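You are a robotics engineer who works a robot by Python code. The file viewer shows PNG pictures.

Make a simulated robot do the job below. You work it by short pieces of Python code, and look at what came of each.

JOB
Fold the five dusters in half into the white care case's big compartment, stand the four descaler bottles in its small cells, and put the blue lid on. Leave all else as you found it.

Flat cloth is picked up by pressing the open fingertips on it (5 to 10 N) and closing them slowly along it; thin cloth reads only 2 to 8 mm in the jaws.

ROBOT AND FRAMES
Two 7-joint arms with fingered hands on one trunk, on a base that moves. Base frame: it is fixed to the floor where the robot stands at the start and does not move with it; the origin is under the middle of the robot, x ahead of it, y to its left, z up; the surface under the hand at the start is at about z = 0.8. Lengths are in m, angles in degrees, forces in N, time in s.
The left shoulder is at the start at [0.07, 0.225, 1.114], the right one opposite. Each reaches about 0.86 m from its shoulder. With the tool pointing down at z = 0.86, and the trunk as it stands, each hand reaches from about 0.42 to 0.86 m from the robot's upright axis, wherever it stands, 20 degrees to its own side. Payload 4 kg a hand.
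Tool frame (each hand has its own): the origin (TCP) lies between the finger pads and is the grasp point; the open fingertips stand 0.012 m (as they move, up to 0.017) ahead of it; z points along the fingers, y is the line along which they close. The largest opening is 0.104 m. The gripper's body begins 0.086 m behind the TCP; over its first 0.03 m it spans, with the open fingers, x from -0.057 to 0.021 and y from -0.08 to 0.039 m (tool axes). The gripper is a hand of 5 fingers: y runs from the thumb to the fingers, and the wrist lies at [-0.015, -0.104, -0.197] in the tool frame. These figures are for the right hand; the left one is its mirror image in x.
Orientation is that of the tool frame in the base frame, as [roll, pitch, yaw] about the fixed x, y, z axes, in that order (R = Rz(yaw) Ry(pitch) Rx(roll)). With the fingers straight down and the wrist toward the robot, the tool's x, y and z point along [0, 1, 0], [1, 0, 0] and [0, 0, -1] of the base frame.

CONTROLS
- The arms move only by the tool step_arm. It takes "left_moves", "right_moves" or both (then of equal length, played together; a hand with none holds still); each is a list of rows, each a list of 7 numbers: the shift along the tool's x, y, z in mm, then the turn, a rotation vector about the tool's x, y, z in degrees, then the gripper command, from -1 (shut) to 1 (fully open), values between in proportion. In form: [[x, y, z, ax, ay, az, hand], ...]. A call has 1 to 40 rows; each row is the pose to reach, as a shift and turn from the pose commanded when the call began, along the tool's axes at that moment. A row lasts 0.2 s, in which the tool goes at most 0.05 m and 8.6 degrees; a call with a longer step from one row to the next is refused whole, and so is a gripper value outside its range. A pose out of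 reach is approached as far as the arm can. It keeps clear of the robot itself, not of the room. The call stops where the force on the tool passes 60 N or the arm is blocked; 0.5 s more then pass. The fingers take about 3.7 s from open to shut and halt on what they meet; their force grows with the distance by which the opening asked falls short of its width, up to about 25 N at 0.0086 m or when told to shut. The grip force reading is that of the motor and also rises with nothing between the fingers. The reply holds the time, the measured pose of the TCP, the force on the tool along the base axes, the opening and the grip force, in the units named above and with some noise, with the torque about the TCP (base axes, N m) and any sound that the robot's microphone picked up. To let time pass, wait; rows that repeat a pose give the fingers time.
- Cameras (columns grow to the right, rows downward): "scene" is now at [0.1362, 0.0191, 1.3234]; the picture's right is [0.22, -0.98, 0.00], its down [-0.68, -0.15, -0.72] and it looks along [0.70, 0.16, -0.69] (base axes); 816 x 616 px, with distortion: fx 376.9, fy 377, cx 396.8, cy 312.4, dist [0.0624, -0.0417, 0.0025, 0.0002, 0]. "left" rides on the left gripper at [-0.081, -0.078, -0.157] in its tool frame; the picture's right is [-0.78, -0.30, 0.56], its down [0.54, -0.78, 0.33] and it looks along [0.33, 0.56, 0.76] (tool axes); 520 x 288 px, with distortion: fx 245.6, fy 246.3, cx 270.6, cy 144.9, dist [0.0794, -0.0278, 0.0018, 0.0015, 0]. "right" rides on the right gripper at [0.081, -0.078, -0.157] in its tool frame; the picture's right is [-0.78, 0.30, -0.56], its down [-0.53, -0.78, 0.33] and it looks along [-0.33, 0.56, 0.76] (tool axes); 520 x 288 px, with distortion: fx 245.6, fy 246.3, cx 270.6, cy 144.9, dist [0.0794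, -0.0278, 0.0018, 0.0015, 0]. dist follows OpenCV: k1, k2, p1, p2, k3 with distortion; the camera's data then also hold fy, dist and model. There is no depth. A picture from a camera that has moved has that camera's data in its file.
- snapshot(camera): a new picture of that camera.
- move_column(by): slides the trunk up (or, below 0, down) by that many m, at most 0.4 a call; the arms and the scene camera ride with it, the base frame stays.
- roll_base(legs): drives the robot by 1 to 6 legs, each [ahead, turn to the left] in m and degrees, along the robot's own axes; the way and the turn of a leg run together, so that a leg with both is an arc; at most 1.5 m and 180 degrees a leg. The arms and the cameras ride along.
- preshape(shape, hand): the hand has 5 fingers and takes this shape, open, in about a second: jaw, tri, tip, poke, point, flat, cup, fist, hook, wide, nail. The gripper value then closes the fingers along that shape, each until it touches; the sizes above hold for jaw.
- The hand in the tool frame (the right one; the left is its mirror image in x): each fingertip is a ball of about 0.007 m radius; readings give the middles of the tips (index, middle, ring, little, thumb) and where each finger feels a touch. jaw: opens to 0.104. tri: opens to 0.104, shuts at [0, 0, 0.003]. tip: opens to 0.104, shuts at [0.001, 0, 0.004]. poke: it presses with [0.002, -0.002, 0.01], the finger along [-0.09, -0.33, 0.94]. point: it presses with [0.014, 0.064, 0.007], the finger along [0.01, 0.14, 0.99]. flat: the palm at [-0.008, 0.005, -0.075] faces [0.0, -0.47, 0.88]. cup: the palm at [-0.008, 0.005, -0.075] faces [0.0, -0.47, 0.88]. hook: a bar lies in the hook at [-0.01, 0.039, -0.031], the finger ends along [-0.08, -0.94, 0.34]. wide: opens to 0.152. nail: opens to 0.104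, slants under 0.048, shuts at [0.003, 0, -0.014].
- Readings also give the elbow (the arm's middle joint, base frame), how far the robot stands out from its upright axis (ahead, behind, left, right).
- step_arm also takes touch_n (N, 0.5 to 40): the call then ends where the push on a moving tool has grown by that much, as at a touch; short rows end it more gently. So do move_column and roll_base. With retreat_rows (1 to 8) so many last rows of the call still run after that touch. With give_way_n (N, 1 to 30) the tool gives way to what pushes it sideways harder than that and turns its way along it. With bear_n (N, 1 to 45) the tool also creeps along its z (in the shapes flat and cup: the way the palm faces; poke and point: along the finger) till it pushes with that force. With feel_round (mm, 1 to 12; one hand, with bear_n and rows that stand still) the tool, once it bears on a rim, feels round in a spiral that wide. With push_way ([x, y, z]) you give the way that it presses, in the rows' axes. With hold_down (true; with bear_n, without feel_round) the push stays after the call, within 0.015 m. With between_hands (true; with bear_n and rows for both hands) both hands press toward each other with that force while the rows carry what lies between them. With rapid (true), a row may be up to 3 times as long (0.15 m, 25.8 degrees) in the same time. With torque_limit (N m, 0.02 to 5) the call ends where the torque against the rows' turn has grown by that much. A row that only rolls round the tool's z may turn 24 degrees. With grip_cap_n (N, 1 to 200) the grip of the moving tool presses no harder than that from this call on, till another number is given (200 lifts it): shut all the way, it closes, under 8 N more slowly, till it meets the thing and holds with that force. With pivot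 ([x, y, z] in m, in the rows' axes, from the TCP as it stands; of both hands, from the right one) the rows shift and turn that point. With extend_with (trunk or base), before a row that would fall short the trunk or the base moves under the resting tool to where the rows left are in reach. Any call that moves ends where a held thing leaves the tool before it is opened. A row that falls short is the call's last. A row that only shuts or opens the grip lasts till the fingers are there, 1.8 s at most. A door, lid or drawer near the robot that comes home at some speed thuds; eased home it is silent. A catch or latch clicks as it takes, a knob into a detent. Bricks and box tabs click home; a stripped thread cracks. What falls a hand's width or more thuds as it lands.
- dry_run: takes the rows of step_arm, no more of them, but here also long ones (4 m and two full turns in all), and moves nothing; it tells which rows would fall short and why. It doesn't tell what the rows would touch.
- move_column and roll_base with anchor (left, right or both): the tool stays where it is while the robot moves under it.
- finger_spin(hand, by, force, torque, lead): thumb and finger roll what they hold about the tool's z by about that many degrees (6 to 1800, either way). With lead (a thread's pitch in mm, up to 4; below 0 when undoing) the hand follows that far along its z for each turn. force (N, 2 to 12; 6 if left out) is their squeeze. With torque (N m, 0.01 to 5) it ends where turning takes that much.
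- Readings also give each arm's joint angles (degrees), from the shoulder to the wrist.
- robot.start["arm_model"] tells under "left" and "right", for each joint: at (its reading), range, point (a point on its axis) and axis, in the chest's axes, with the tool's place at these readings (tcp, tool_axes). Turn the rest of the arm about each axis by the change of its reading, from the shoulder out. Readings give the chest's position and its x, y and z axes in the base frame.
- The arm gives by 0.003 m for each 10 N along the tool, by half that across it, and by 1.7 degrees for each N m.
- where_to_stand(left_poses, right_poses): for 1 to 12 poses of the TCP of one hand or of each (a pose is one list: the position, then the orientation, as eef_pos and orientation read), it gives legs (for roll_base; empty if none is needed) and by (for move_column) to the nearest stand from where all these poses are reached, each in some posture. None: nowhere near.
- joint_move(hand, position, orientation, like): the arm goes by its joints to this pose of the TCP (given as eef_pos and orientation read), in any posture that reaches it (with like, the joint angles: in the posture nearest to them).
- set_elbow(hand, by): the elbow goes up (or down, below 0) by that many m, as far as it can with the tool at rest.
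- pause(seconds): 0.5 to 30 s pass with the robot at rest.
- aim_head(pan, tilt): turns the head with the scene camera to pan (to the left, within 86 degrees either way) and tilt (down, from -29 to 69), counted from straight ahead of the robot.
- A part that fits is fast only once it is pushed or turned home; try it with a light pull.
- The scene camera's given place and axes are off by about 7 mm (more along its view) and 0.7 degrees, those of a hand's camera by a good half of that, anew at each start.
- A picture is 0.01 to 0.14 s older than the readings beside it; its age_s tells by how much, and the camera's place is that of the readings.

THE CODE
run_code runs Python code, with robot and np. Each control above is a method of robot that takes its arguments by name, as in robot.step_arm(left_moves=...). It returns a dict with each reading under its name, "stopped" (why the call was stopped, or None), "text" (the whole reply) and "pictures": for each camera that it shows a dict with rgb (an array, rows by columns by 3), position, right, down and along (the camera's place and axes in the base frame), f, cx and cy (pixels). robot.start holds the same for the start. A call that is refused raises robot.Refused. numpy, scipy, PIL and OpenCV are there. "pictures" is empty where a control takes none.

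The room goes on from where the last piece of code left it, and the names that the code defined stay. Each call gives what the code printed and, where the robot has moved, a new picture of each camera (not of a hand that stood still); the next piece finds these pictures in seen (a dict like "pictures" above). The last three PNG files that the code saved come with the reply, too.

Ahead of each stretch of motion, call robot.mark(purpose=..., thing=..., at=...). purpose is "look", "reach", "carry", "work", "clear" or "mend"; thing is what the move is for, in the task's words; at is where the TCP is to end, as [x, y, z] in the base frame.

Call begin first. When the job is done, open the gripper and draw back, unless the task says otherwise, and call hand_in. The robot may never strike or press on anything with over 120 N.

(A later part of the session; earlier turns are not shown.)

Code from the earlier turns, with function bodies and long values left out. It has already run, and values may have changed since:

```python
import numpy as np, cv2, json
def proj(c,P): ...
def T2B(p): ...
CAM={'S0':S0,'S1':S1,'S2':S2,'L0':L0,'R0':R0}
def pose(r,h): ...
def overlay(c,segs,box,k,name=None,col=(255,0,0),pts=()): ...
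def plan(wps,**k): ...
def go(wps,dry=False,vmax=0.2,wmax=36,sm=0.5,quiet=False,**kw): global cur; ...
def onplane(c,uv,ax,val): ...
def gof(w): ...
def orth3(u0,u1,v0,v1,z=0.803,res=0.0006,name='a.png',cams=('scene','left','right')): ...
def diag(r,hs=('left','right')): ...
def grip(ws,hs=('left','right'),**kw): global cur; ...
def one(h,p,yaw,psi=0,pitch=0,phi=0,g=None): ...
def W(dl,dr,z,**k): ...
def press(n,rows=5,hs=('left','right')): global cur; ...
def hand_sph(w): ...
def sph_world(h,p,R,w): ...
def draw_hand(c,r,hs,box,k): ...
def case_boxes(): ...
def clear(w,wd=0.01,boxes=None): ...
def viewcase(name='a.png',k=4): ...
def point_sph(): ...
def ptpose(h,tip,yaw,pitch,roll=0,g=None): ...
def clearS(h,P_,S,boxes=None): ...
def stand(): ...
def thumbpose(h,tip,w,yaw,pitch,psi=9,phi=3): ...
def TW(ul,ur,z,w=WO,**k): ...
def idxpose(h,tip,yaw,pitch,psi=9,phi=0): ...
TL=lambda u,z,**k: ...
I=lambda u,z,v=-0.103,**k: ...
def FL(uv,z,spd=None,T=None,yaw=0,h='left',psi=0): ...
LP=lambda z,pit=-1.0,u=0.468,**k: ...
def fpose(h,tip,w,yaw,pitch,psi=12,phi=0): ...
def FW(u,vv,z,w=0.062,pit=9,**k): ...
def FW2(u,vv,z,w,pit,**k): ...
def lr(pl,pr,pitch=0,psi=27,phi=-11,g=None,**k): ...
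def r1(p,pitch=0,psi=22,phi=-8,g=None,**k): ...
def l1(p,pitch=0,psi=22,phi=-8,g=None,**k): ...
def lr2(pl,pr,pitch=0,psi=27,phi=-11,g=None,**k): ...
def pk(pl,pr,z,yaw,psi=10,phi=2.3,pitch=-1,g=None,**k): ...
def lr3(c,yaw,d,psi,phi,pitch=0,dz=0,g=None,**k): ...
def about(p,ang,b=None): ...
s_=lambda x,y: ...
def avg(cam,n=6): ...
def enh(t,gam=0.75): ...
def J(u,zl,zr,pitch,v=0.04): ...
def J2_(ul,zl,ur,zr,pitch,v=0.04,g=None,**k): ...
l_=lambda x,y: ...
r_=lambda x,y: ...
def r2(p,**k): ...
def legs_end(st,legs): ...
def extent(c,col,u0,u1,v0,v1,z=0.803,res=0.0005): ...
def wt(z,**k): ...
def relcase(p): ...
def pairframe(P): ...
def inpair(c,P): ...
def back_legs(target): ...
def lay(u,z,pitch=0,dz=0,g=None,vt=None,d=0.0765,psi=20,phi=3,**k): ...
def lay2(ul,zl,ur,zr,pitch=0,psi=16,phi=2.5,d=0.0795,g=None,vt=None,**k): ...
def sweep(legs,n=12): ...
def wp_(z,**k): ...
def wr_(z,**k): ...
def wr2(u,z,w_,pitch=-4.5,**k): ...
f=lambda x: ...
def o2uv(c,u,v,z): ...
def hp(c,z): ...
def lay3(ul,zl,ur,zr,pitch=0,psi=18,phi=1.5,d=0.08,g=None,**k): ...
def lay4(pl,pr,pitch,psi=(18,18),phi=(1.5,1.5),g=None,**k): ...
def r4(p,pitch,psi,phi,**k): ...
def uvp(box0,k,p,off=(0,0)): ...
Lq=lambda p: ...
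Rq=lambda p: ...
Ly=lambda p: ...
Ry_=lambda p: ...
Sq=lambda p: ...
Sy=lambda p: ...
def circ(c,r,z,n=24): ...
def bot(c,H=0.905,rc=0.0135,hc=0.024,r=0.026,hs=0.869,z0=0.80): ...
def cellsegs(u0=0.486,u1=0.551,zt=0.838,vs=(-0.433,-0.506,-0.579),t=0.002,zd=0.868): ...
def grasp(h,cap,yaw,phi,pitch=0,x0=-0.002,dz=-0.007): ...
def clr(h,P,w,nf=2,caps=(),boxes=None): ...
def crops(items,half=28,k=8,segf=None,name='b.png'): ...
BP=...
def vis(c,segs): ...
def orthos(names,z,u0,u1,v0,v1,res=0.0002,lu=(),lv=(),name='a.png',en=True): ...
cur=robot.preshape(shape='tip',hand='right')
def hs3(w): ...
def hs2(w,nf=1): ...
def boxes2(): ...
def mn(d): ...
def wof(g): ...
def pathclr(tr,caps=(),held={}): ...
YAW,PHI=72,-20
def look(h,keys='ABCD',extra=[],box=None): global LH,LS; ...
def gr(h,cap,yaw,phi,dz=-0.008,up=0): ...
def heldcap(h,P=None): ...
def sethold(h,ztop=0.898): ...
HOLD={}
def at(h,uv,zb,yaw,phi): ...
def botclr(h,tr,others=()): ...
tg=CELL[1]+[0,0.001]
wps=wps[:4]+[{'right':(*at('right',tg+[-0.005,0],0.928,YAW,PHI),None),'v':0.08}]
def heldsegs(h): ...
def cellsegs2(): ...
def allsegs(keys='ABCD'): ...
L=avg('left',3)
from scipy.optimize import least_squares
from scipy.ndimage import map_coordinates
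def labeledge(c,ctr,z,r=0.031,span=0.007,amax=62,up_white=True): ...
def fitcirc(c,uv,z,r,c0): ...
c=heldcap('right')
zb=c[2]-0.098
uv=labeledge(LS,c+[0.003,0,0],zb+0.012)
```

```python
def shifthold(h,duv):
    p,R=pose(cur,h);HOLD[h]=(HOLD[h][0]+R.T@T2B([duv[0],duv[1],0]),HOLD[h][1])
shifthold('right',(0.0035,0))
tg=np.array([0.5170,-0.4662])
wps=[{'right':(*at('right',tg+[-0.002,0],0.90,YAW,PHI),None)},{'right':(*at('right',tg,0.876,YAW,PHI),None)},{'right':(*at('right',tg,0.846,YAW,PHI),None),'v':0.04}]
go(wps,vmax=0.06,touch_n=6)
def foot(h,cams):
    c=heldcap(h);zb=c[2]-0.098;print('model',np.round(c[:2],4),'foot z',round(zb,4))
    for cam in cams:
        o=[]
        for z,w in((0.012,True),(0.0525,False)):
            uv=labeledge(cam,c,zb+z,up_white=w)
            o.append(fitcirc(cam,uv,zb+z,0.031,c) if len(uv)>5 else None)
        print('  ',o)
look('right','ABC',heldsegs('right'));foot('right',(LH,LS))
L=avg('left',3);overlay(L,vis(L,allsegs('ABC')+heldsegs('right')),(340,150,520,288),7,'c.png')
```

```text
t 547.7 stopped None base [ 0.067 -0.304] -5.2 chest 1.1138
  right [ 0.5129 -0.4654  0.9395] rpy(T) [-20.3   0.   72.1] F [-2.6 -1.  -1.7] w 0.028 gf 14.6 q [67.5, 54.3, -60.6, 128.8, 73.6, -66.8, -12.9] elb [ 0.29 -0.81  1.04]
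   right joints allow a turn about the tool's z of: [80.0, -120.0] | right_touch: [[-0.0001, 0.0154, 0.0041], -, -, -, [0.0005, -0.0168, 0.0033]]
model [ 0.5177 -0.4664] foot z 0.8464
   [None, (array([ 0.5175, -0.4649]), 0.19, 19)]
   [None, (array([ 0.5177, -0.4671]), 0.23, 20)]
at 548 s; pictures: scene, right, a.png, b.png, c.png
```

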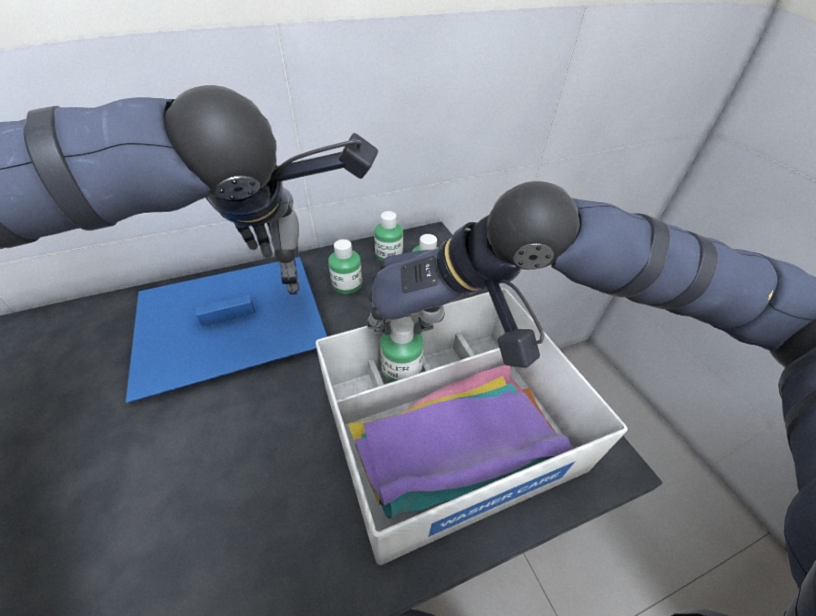

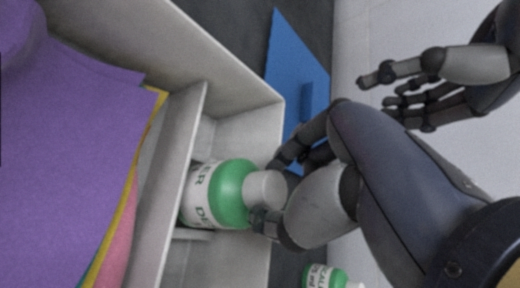

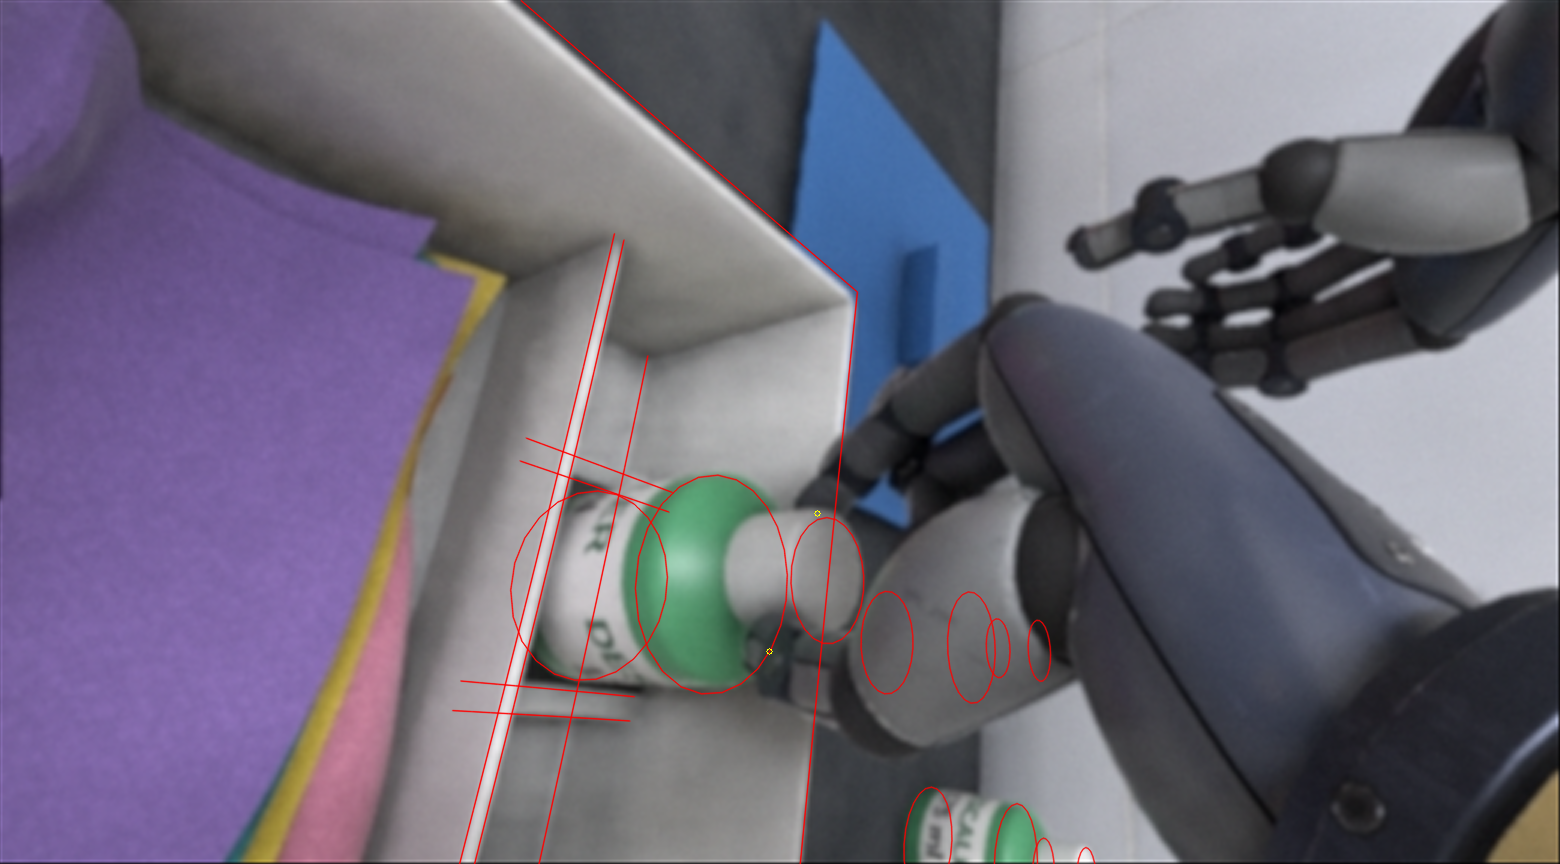

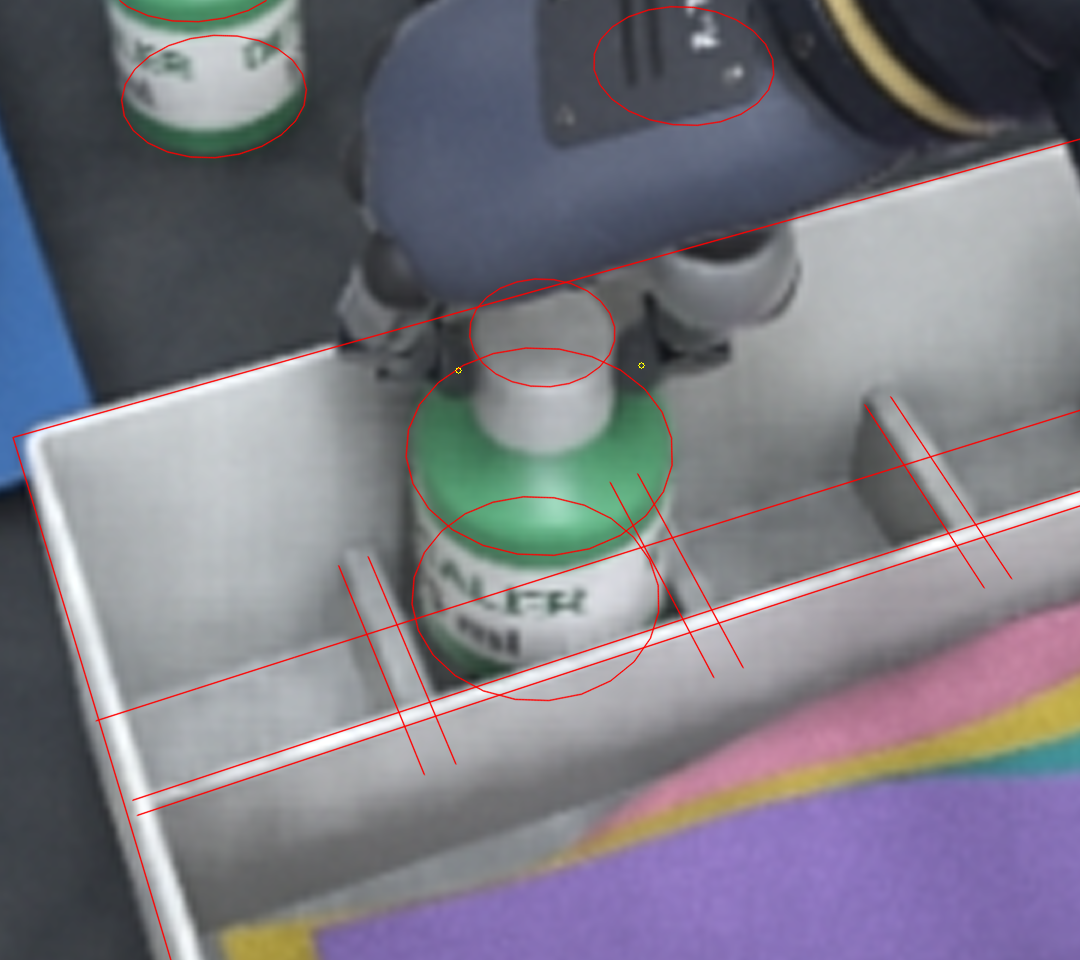

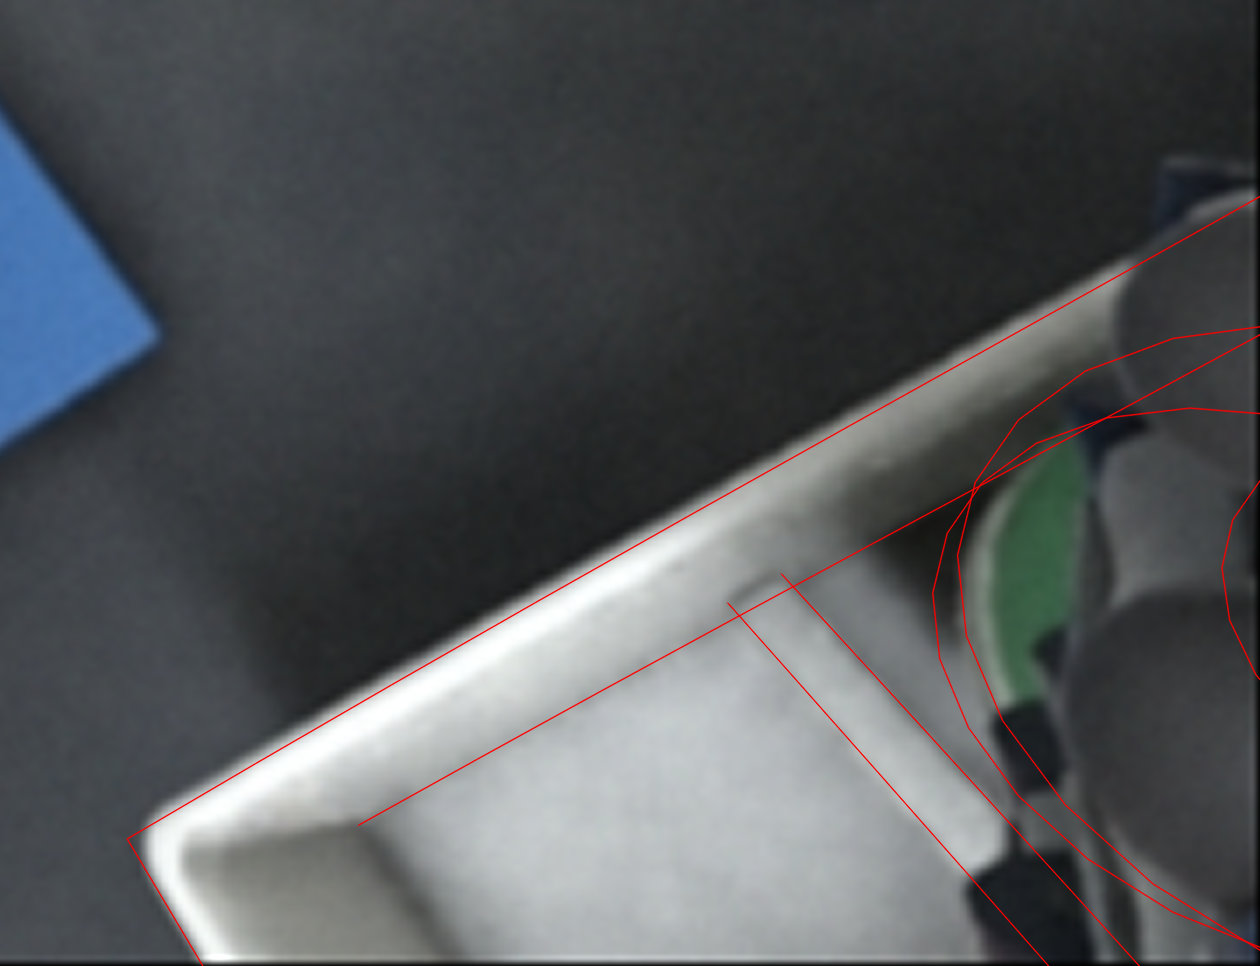

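```python
tg=np.array([0.5175,-0.4662])
go([{'right':(*at('right',tg,0.8025,YAW,PHI),None)}],vmax=0.04,touch_n=6)
diag(cur,['right'])
look('right','ABC',heldsegs('right'));foot('right',(LH,LS))
```

```text
t 550.3 stopped None base [ 0.067 -0.304] -5.2 chest 1.1139
  right [ 0.512  -0.4646  0.8974] rpy(T) [-20.1  -0.3  71.7] F [-0.6 -1.7  1.9] w 0.0284 gf 15.0 q [61.8, 54.9, -63.1, 128.7, 67.4, -62.3, -13.2] elb [ 0.28 -0.81  1.02]
   right joints allow a turn about the tool's z of: [90.0, -130.0] | right_touch: [[0.0004, 0.0149, 0.0031], -, -, -, [-0.0003, -0.0156, 0.0031]]
   right z 0.8974 w 0.0284 gf 15.0 Ftool [-0.6 -1.8 -1.8] Mtool [-0.35 -0.01 -0.12] tip z [0.8944 0.9557 0.968  0.9763 0.8948] y [ 0.019  -0.002  -0.0039 -0.0057 -0.0219] [[0.0004, 0.0149, 0.0031], None, None, None, [-0.0003, -0.0156, 0.0031]]
model [ 0.5168 -0.4657] foot z 0.8043
   [None, (array([ 0.5178, -0.4655]), 1.98, 10)]
   [None, (array([ 0.5181, -0.466 ]), 1.72, 12)]
at 550 s; pictures: scene, right, a.png, b.png
```

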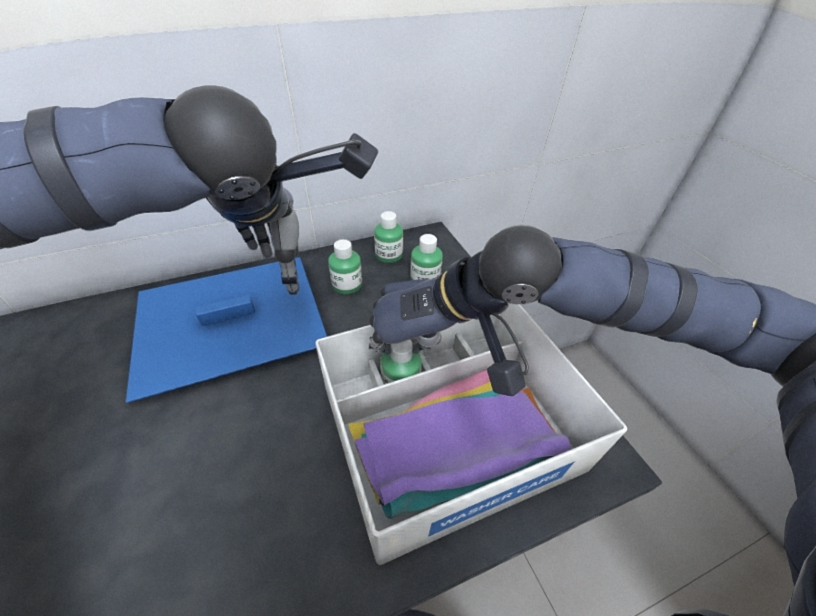

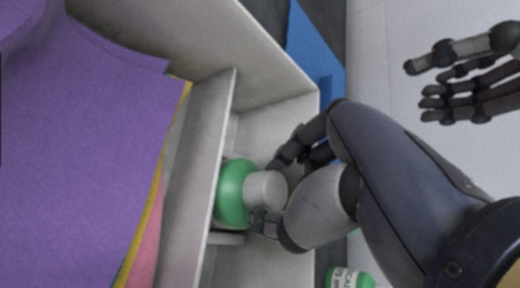

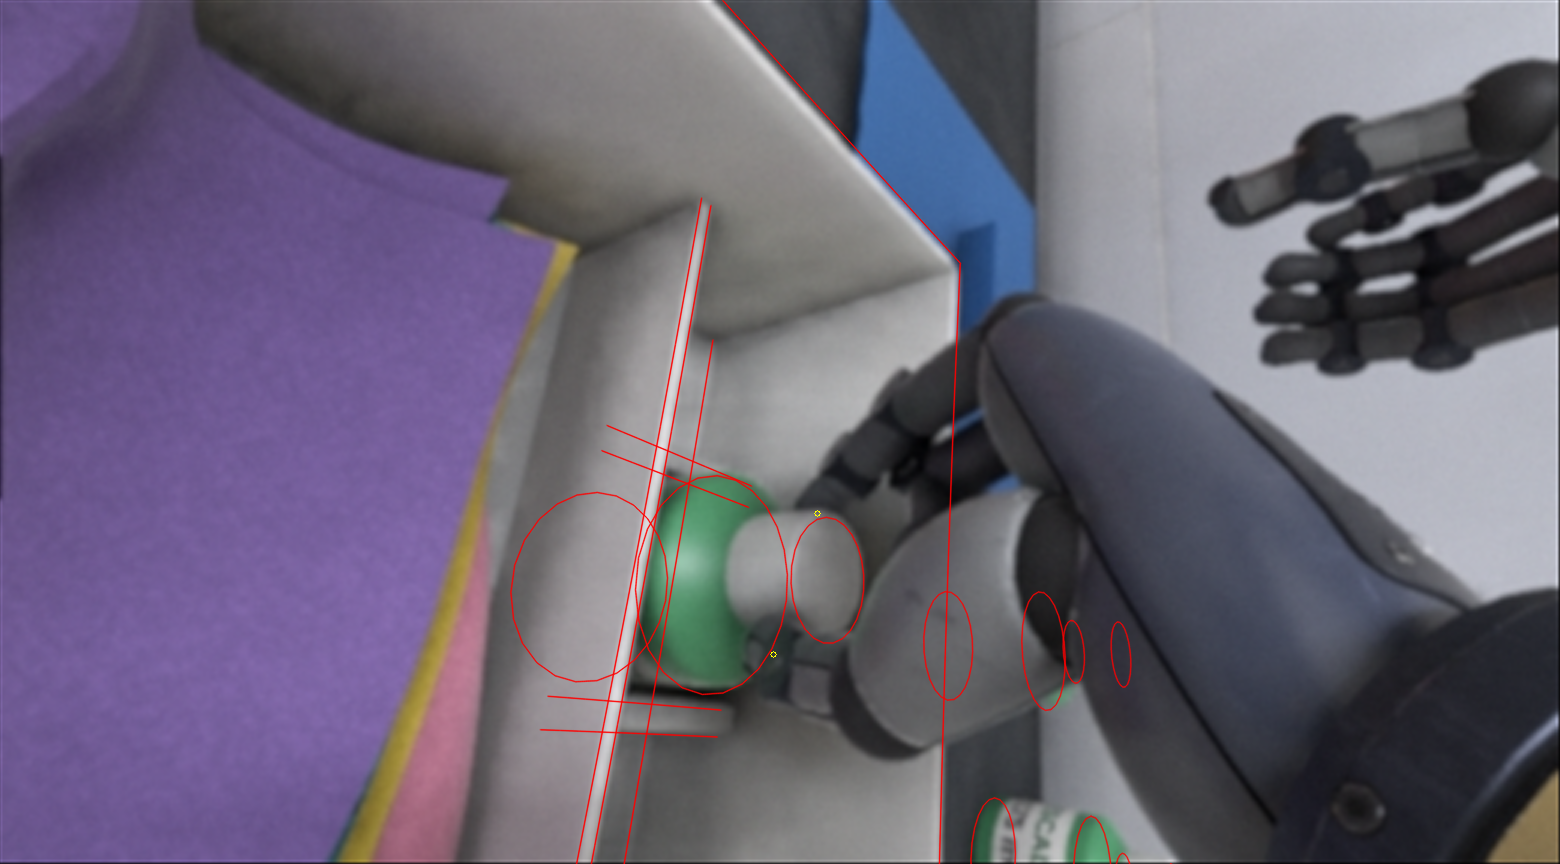

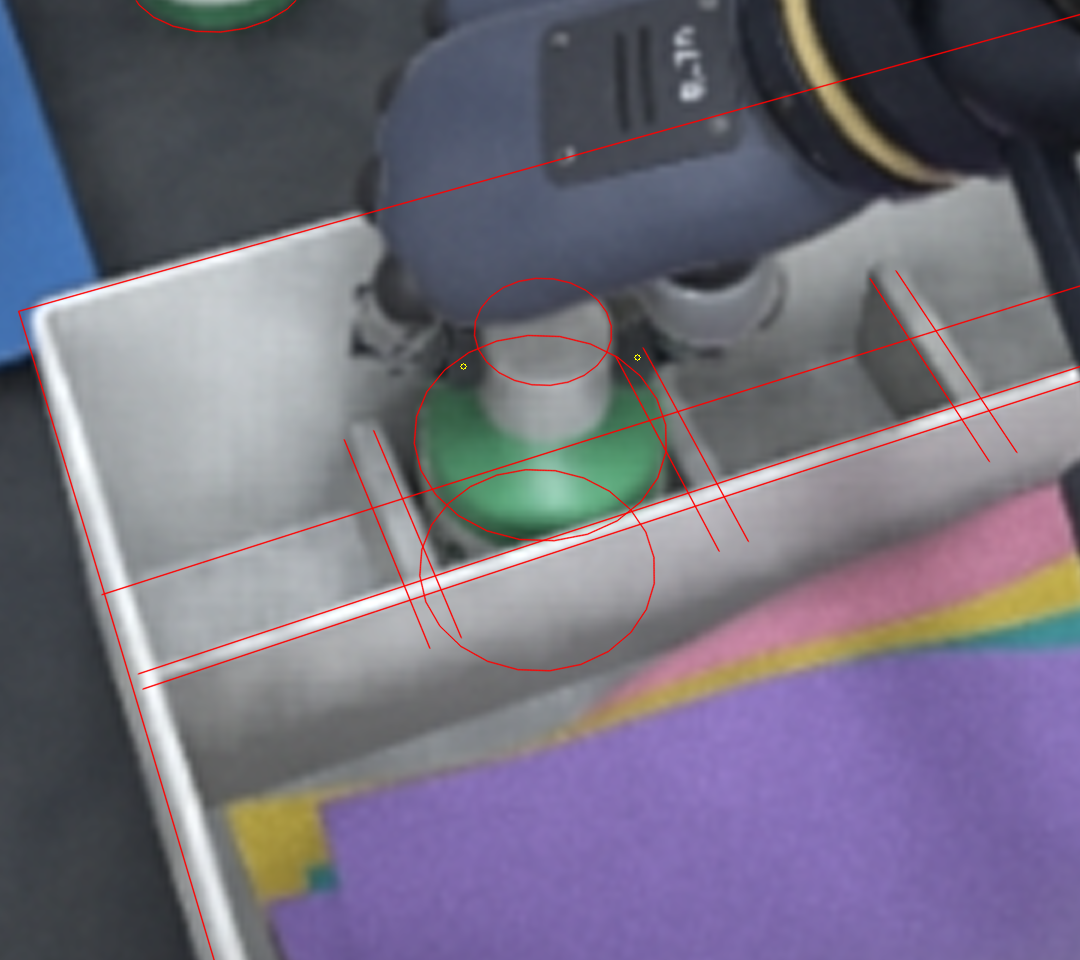

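```python
BP['D']=np.array([0.5165,-0.4657,0.902]);BP['C']=np.array([0.7385,-0.6063,0.898]);BP['B']=np.array([0.8425,-0.5632,0.898]);BP['A']=np.array([0.7775,-0.4505,0.898])
p0,R0=pose(cur,'right')
robot.mark(purpose='clear',thing='first descaler bottle',at=[float(x) for x in p0+[0,0,0.06]])
grip([0.036,0.044,0.044],hs=('right',))
p0,R0=pose(cur,'right')
P=gr('right',BP['C'],YAW,PHI,up=0.024)
wps=[{'right':(p0+[0,0,0.035],R0,gof(0.046)),'v':0.08},{'right':(p0+T2B([0.02,-0.012,0.062]),R0,gof(0.05))},{'right':(P[0]+T2B([-0.04,0.025,0.035]),P[1],None)},{'right':(*P,None),'v':0.1}]
tr=go(wps,dry=True);pc=pathclr(tr,caps=[BP[k] for k in 'ABC']);print(pc)
if cur['right_grip_width']>0.04 and min(v[0] for v in pc.values())>8:
    robot.mark(purpose='reach',thing='second descaler bottle',at=[float(x) for x in gr('right',BP['C'],YAW,PHI)[0]])
    go(wps)
look('right')
```

```text
553.0 None
   right z 0.8983 w 0.0448 gf 0.1 Ftool [ 0.5 -1.   0.4] Mtool [-0.42  0.02 -0.1 ] tip z [0.8952 0.9469 0.9595 0.97   0.8959] y [ 0.0286 -0.0029 -0.0067 -0.008  -0.0294] None
14 rows; every row is in reach
right fingertips at the last pose, as now bent (base frame): [[0.901, -0.287, 0.91], [0.893, -0.319, 0.962], [0.905, -0.323, 0.975], [0.914, -0.323, 0.986], [0.902, -0.346, 0.911]]
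{'rfar': (17, 2), 'rdiv': (26, 0), 'rb2': (14, 13), 'hands': (77, 4)}
t 556.3 stopped None base [ 0.067 -0.304] -5.2 chest 1.1129
  right [ 0.7383 -0.605   0.9141] rpy(T) [-19.8   0.3  71.9] F [-2.2  0.2 -0.7] w 0.0488 gf 0.0 q [72.9, 38.2, -58.0, 65.2, 90.6, -68.0, -65.2] elb [ 0.36 -0.75  1.04]
   right joints allow a turn about the tool's z of: [220.0, -50.0]
at 556 s; pictures: scene, right, a.png, b.png
```

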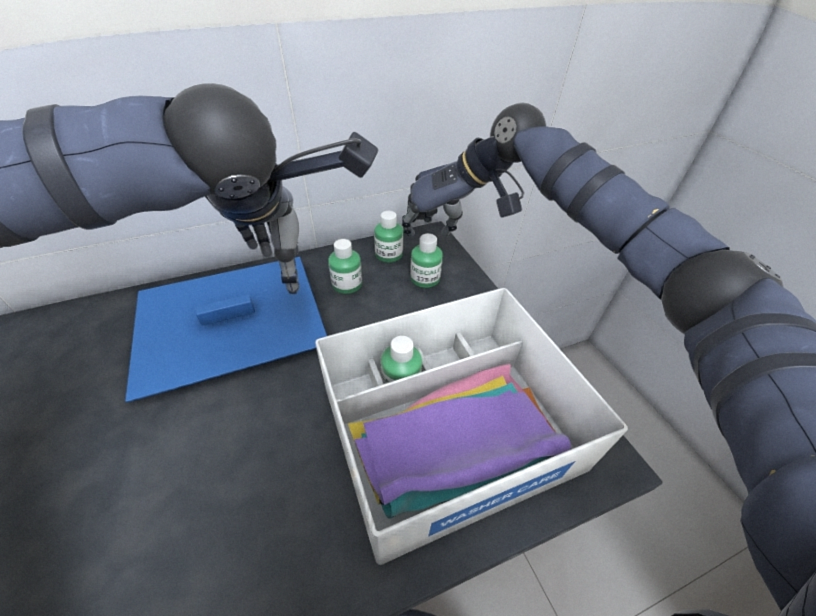

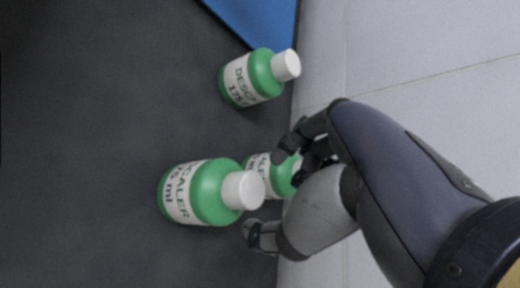

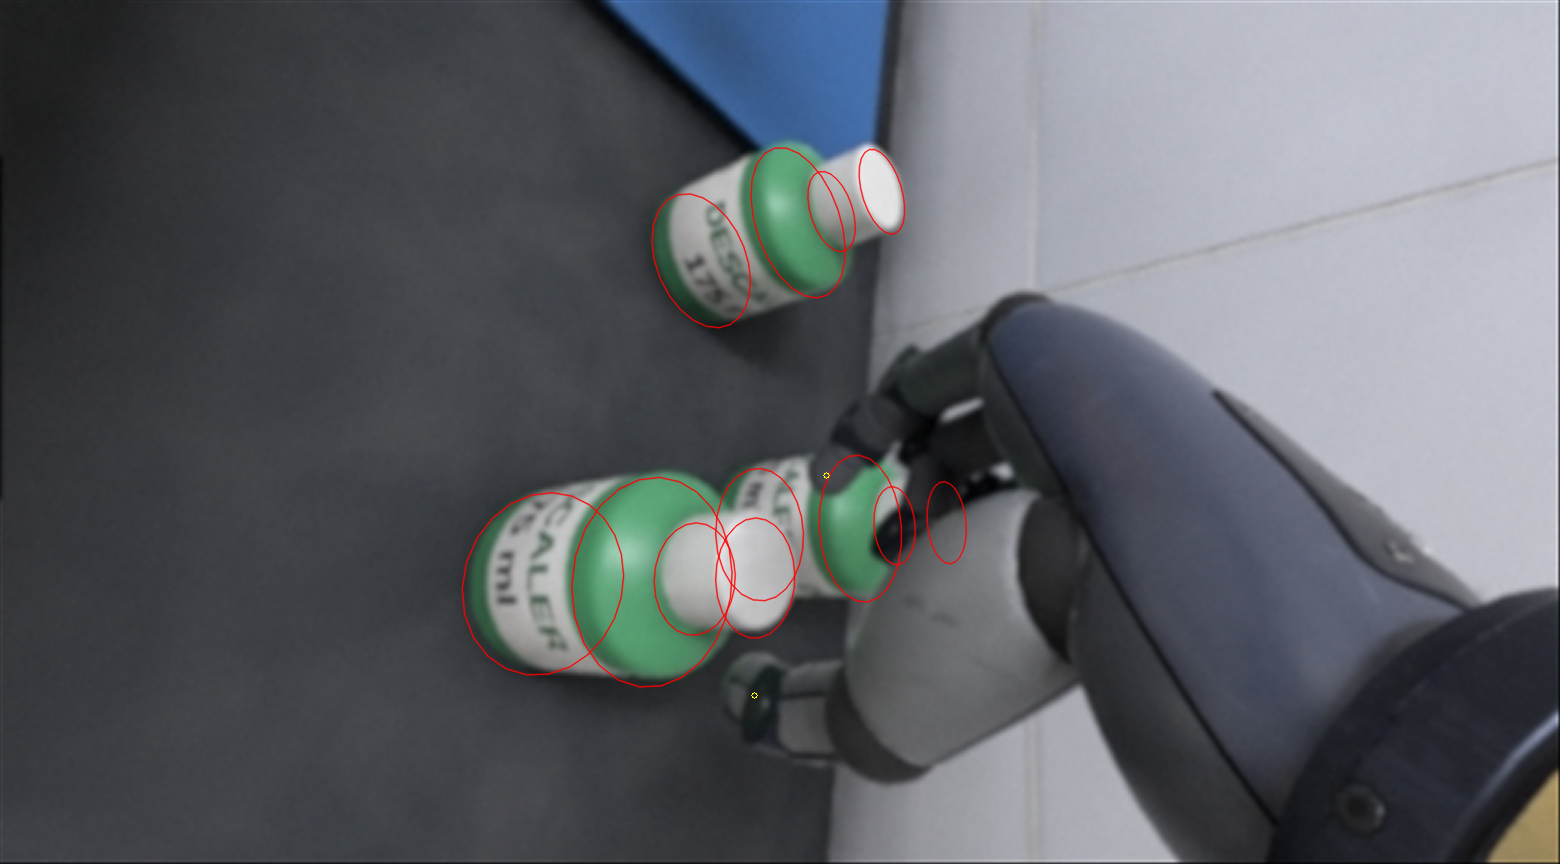

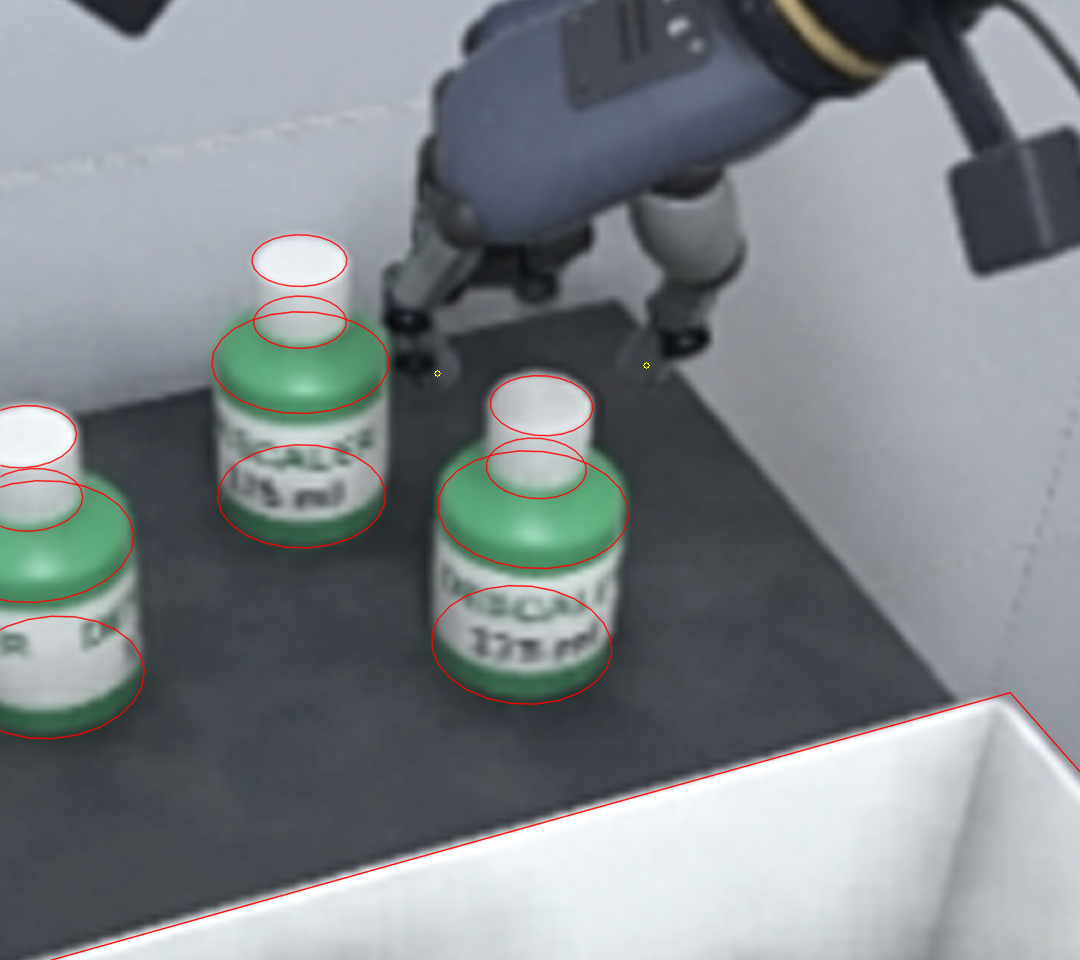

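```python
def standfit(k,cams):
    c=BP[k];zb=c[2]-0.098
    for cam in cams:
        o=[]
        for z,w in((0.012,True),(0.0525,False)):
            uv=labeledge(cam,c,zb+z,up_white=w)
            o.append(fitcirc(cam,uv,zb+z,0.031,c) if len(uv)>5 else None)
        print(k,c,o)
standfit('C',(LH,LS));standfit('A',(LH,LS));standfit('B',(LS,))
BP['C']=np.array([0.7390,-0.6055,0.898])
go([{'right':(*gr('right',BP['C'],YAW,PHI),gof(0.046))}],vmax=0.06)
grip([0.036,0.028,0.0],hs=('right',),grip_cap_n=15)
sethold('right')
look('right','ABD',heldsegs('right'));foot('right',(LH,LS))
```

```text
C [ 0.7385 -0.6063  0.898 ] [(array([ 0.7393, -0.6043]), 0.23, 19), (array([ 0.7398, -0.6041]), 0.14, 18)]
C [ 0.7385 -0.6063  0.898 ] [(array([ 0.7404, -0.6068]), 0.56, 21), (array([ 0.7409, -0.6069]), 0.48, 21)]
A [ 0.7775 -0.4505  0.898 ] [(array([ 0.7766, -0.4495]), 0.22, 21), (array([ 0.7769, -0.4486]), 0.24, 21)]
A [ 0.7775 -0.4505  0.898 ] [(array([ 0.7782, -0.4506]), 0.46, 21), (array([ 0.7791, -0.4512]), 0.38, 21)]
B [ 0.8425 -0.5632  0.898 ] [(array([ 0.8425, -0.5634]), 0.54, 21), (array([ 0.843 , -0.5639]), 0.42, 21)]
t 557.8 stopped None base [ 0.067 -0.304] -5.2 chest 1.1129
  right [ 0.7379 -0.6039  0.8934] rpy(T) [-19.9  -0.2  71.9] F [-1.3  0.4 -1.4] w 0.0464 gf 0.1 q [70.5, 38.3, -57.7, 65.3, 90.5, -66.0, -66.2] elb [ 0.35 -0.75  1.03]
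   right joints allow a turn about the tool's z of: [220.0, -50.0]
559.3 None
   right z 0.8930 w 0.03 gf 14.9 Ftool [ 2.3 -0.7  0.9] Mtool [-0.22 -0.29 -0.08] tip z [0.8908 0.948  0.9607 0.9691 0.8912] y [ 0.0196 -0.0047 -0.0068 -0.0077 -0.0199] [[-0.0003, 0.0157, 0.0025], None, None, None, [0.0001, -0.0146, 0.0032]]
hold (array([-0.0001,  0.0005,  0.0029]), np.float64(0.0076458137050841035)) [ 0.7392 -0.6041  0.898 ]
model [ 0.7392 -0.6041] foot z 0.8
   [(array([ 0.74  , -0.6034]), 0.16, 21), (array([ 0.7408, -0.6021]), 0.11, 19)]
   [(array([ 0.7416, -0.6057]), 0.4, 21), (array([ 0.7425, -0.6052]), 0.42, 21)]
at 559 s; pictures: scene, right, a.png, b.png
```

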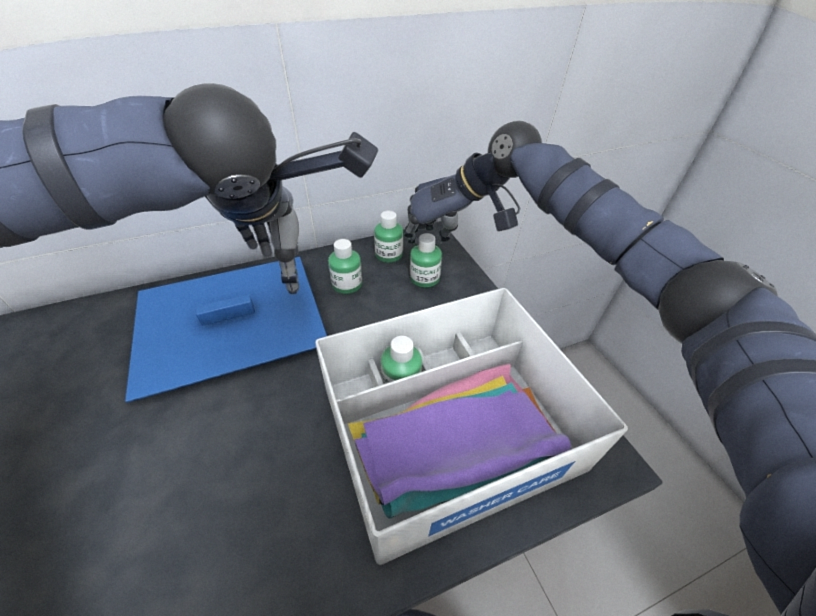

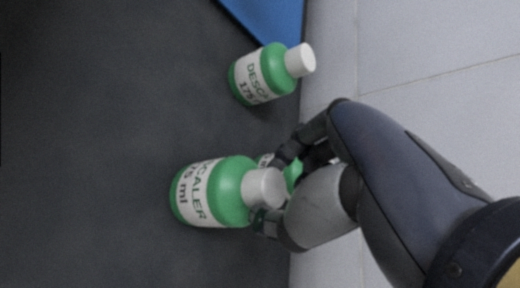

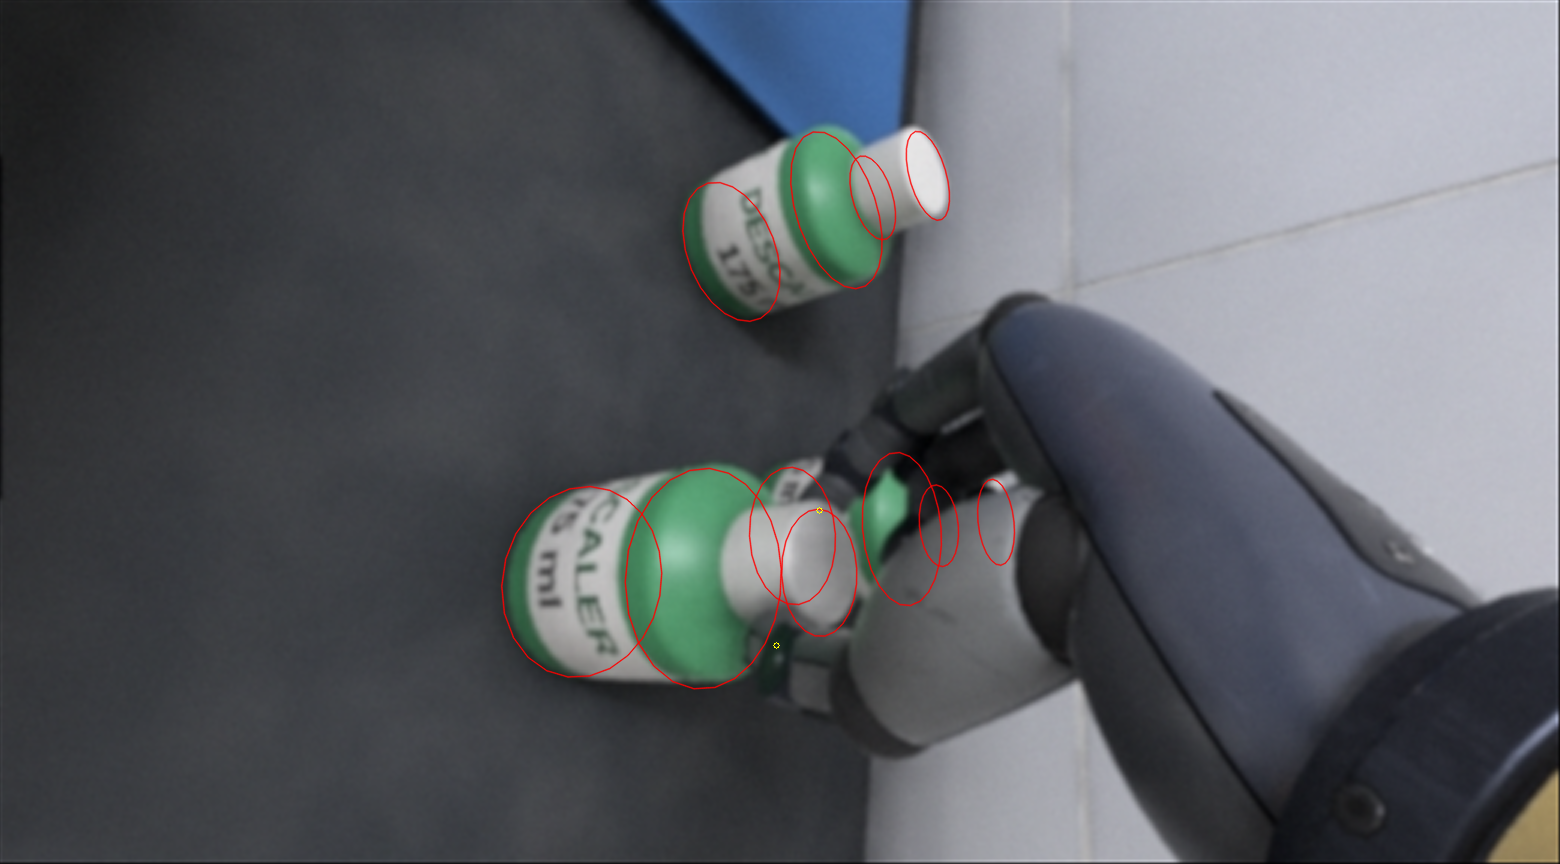

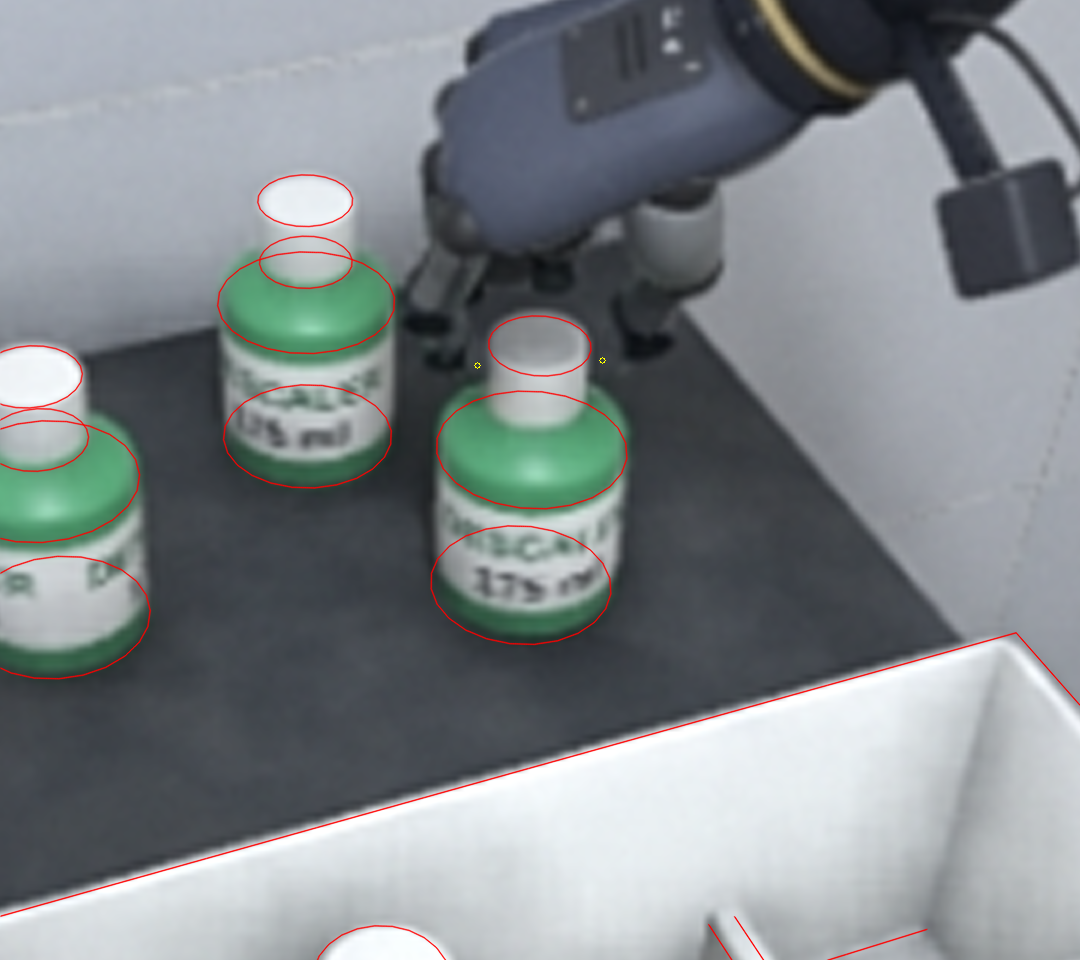

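```python
shifthold('right',(0.001,0))
def carry(h,tg,yaw,phi,others,yaw0=None,dv=0.0,zend=0.876):
    c0=heldcap(h)[:2];yaw0=yaw if yaw0 is None else yaw0;tg=np.array(tg)
    f=lambda u:(c0[0]-u)/(c0[0]-tg[0])
    mix=lambda s:(c0+(tg+[0,dv]-c0)*s)
    ya=lambda s:yaw0+(yaw-yaw0)*s
    return [{h:(*at(h,c0,0.815,yaw0,phi),None),'v':0.07},
     {h:(*at(h,mix(0.12),0.875,ya(0.1),phi),None)},
     {h:(*at(h,mix(f(0.615)),0.94,ya(0.7),phi),None)},
     {h:(*at(h,tg+[0.004,dv],0.942,yaw,phi),None),'v':0.12},
     {h:(*at(h,tg+[-0.008,dv],0.922,yaw,phi),None),'v':0.07},
     {h:(*at(h,tg+[-0.004,dv/2],0.897,yaw,phi),None),'v':0.06},
     {h:(*at(h,tg+[-0.001,0],zend,yaw,phi),None),'v':0.05}]
tg=np.array([0.5182,-0.5425])
wps=carry('right',tg,YAW,PHI,None)
tr=go(wps,dry=True,vmax=0.16);pc=pathclr(tr,caps=[BP[k] for k in 'ABD']);bc=botclr('right',tr,[BP[k] for k in 'ABD']);print(pc,bc)
assert min(v[0] for v in pc.values())>8 and min(v[0] for v in bc.values())>2
robot.mark(purpose='carry',thing='second descaler bottle',at=[float(x) for x in at('right',tg,0.804,YAW,PHI)[0]])
go(wps,vmax=0.16)
look('right','ABD',heldsegs('right'));foot('right',(LH,LS))
```

```text
20 rows; every row is in reach
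right fingertips at the last pose, as now bent (base frame): [[0.669, -0.314, 0.965], [0.659, -0.339, 1.023], [0.671, -0.341, 1.035], [0.68, -0.341, 1.044], [0.671, -0.354, 0.966]]
{'rfar': (49, 19), 'hands': (84, 11)} {'far': (np.float64(2.3), 19), 'div': (np.float64(8.1), 19), 'b2': (np.float64(14.9), 19)}
t 563.6 stopped None base [ 0.067 -0.304] -5.2 chest 1.1133
  right [ 0.5144 -0.5433  0.9683] rpy(T) [-20.2  -0.2  72.4] F [-0.2 -2.1 -1.7] w 0.0296 gf 14.4 q [67.1, 66.5, -54.2, 125.1, 89.0, -65.5, -28.5] elb [ 0.23 -0.84  1.07]
   right joints allow a turn about the tool's z of: [60.0, -180.0] | right_touch: [[0.0002, 0.0156, 0.0033], -, -, -, [0.0005, -0.0147, 0.0027]]
model [ 0.5166 -0.5431] foot z 0.8753
   [(array([ 0.5178, -0.5427]), 0.11, 17), (array([ 0.5174, -0.5414]), 0.19, 19)]
   [(array([ 0.5178, -0.5453]), 0.23, 18), (array([ 0.5172, -0.5442]), 0.21, 20)]
at 564 s; pictures: scene, right, a.png, b.png
```

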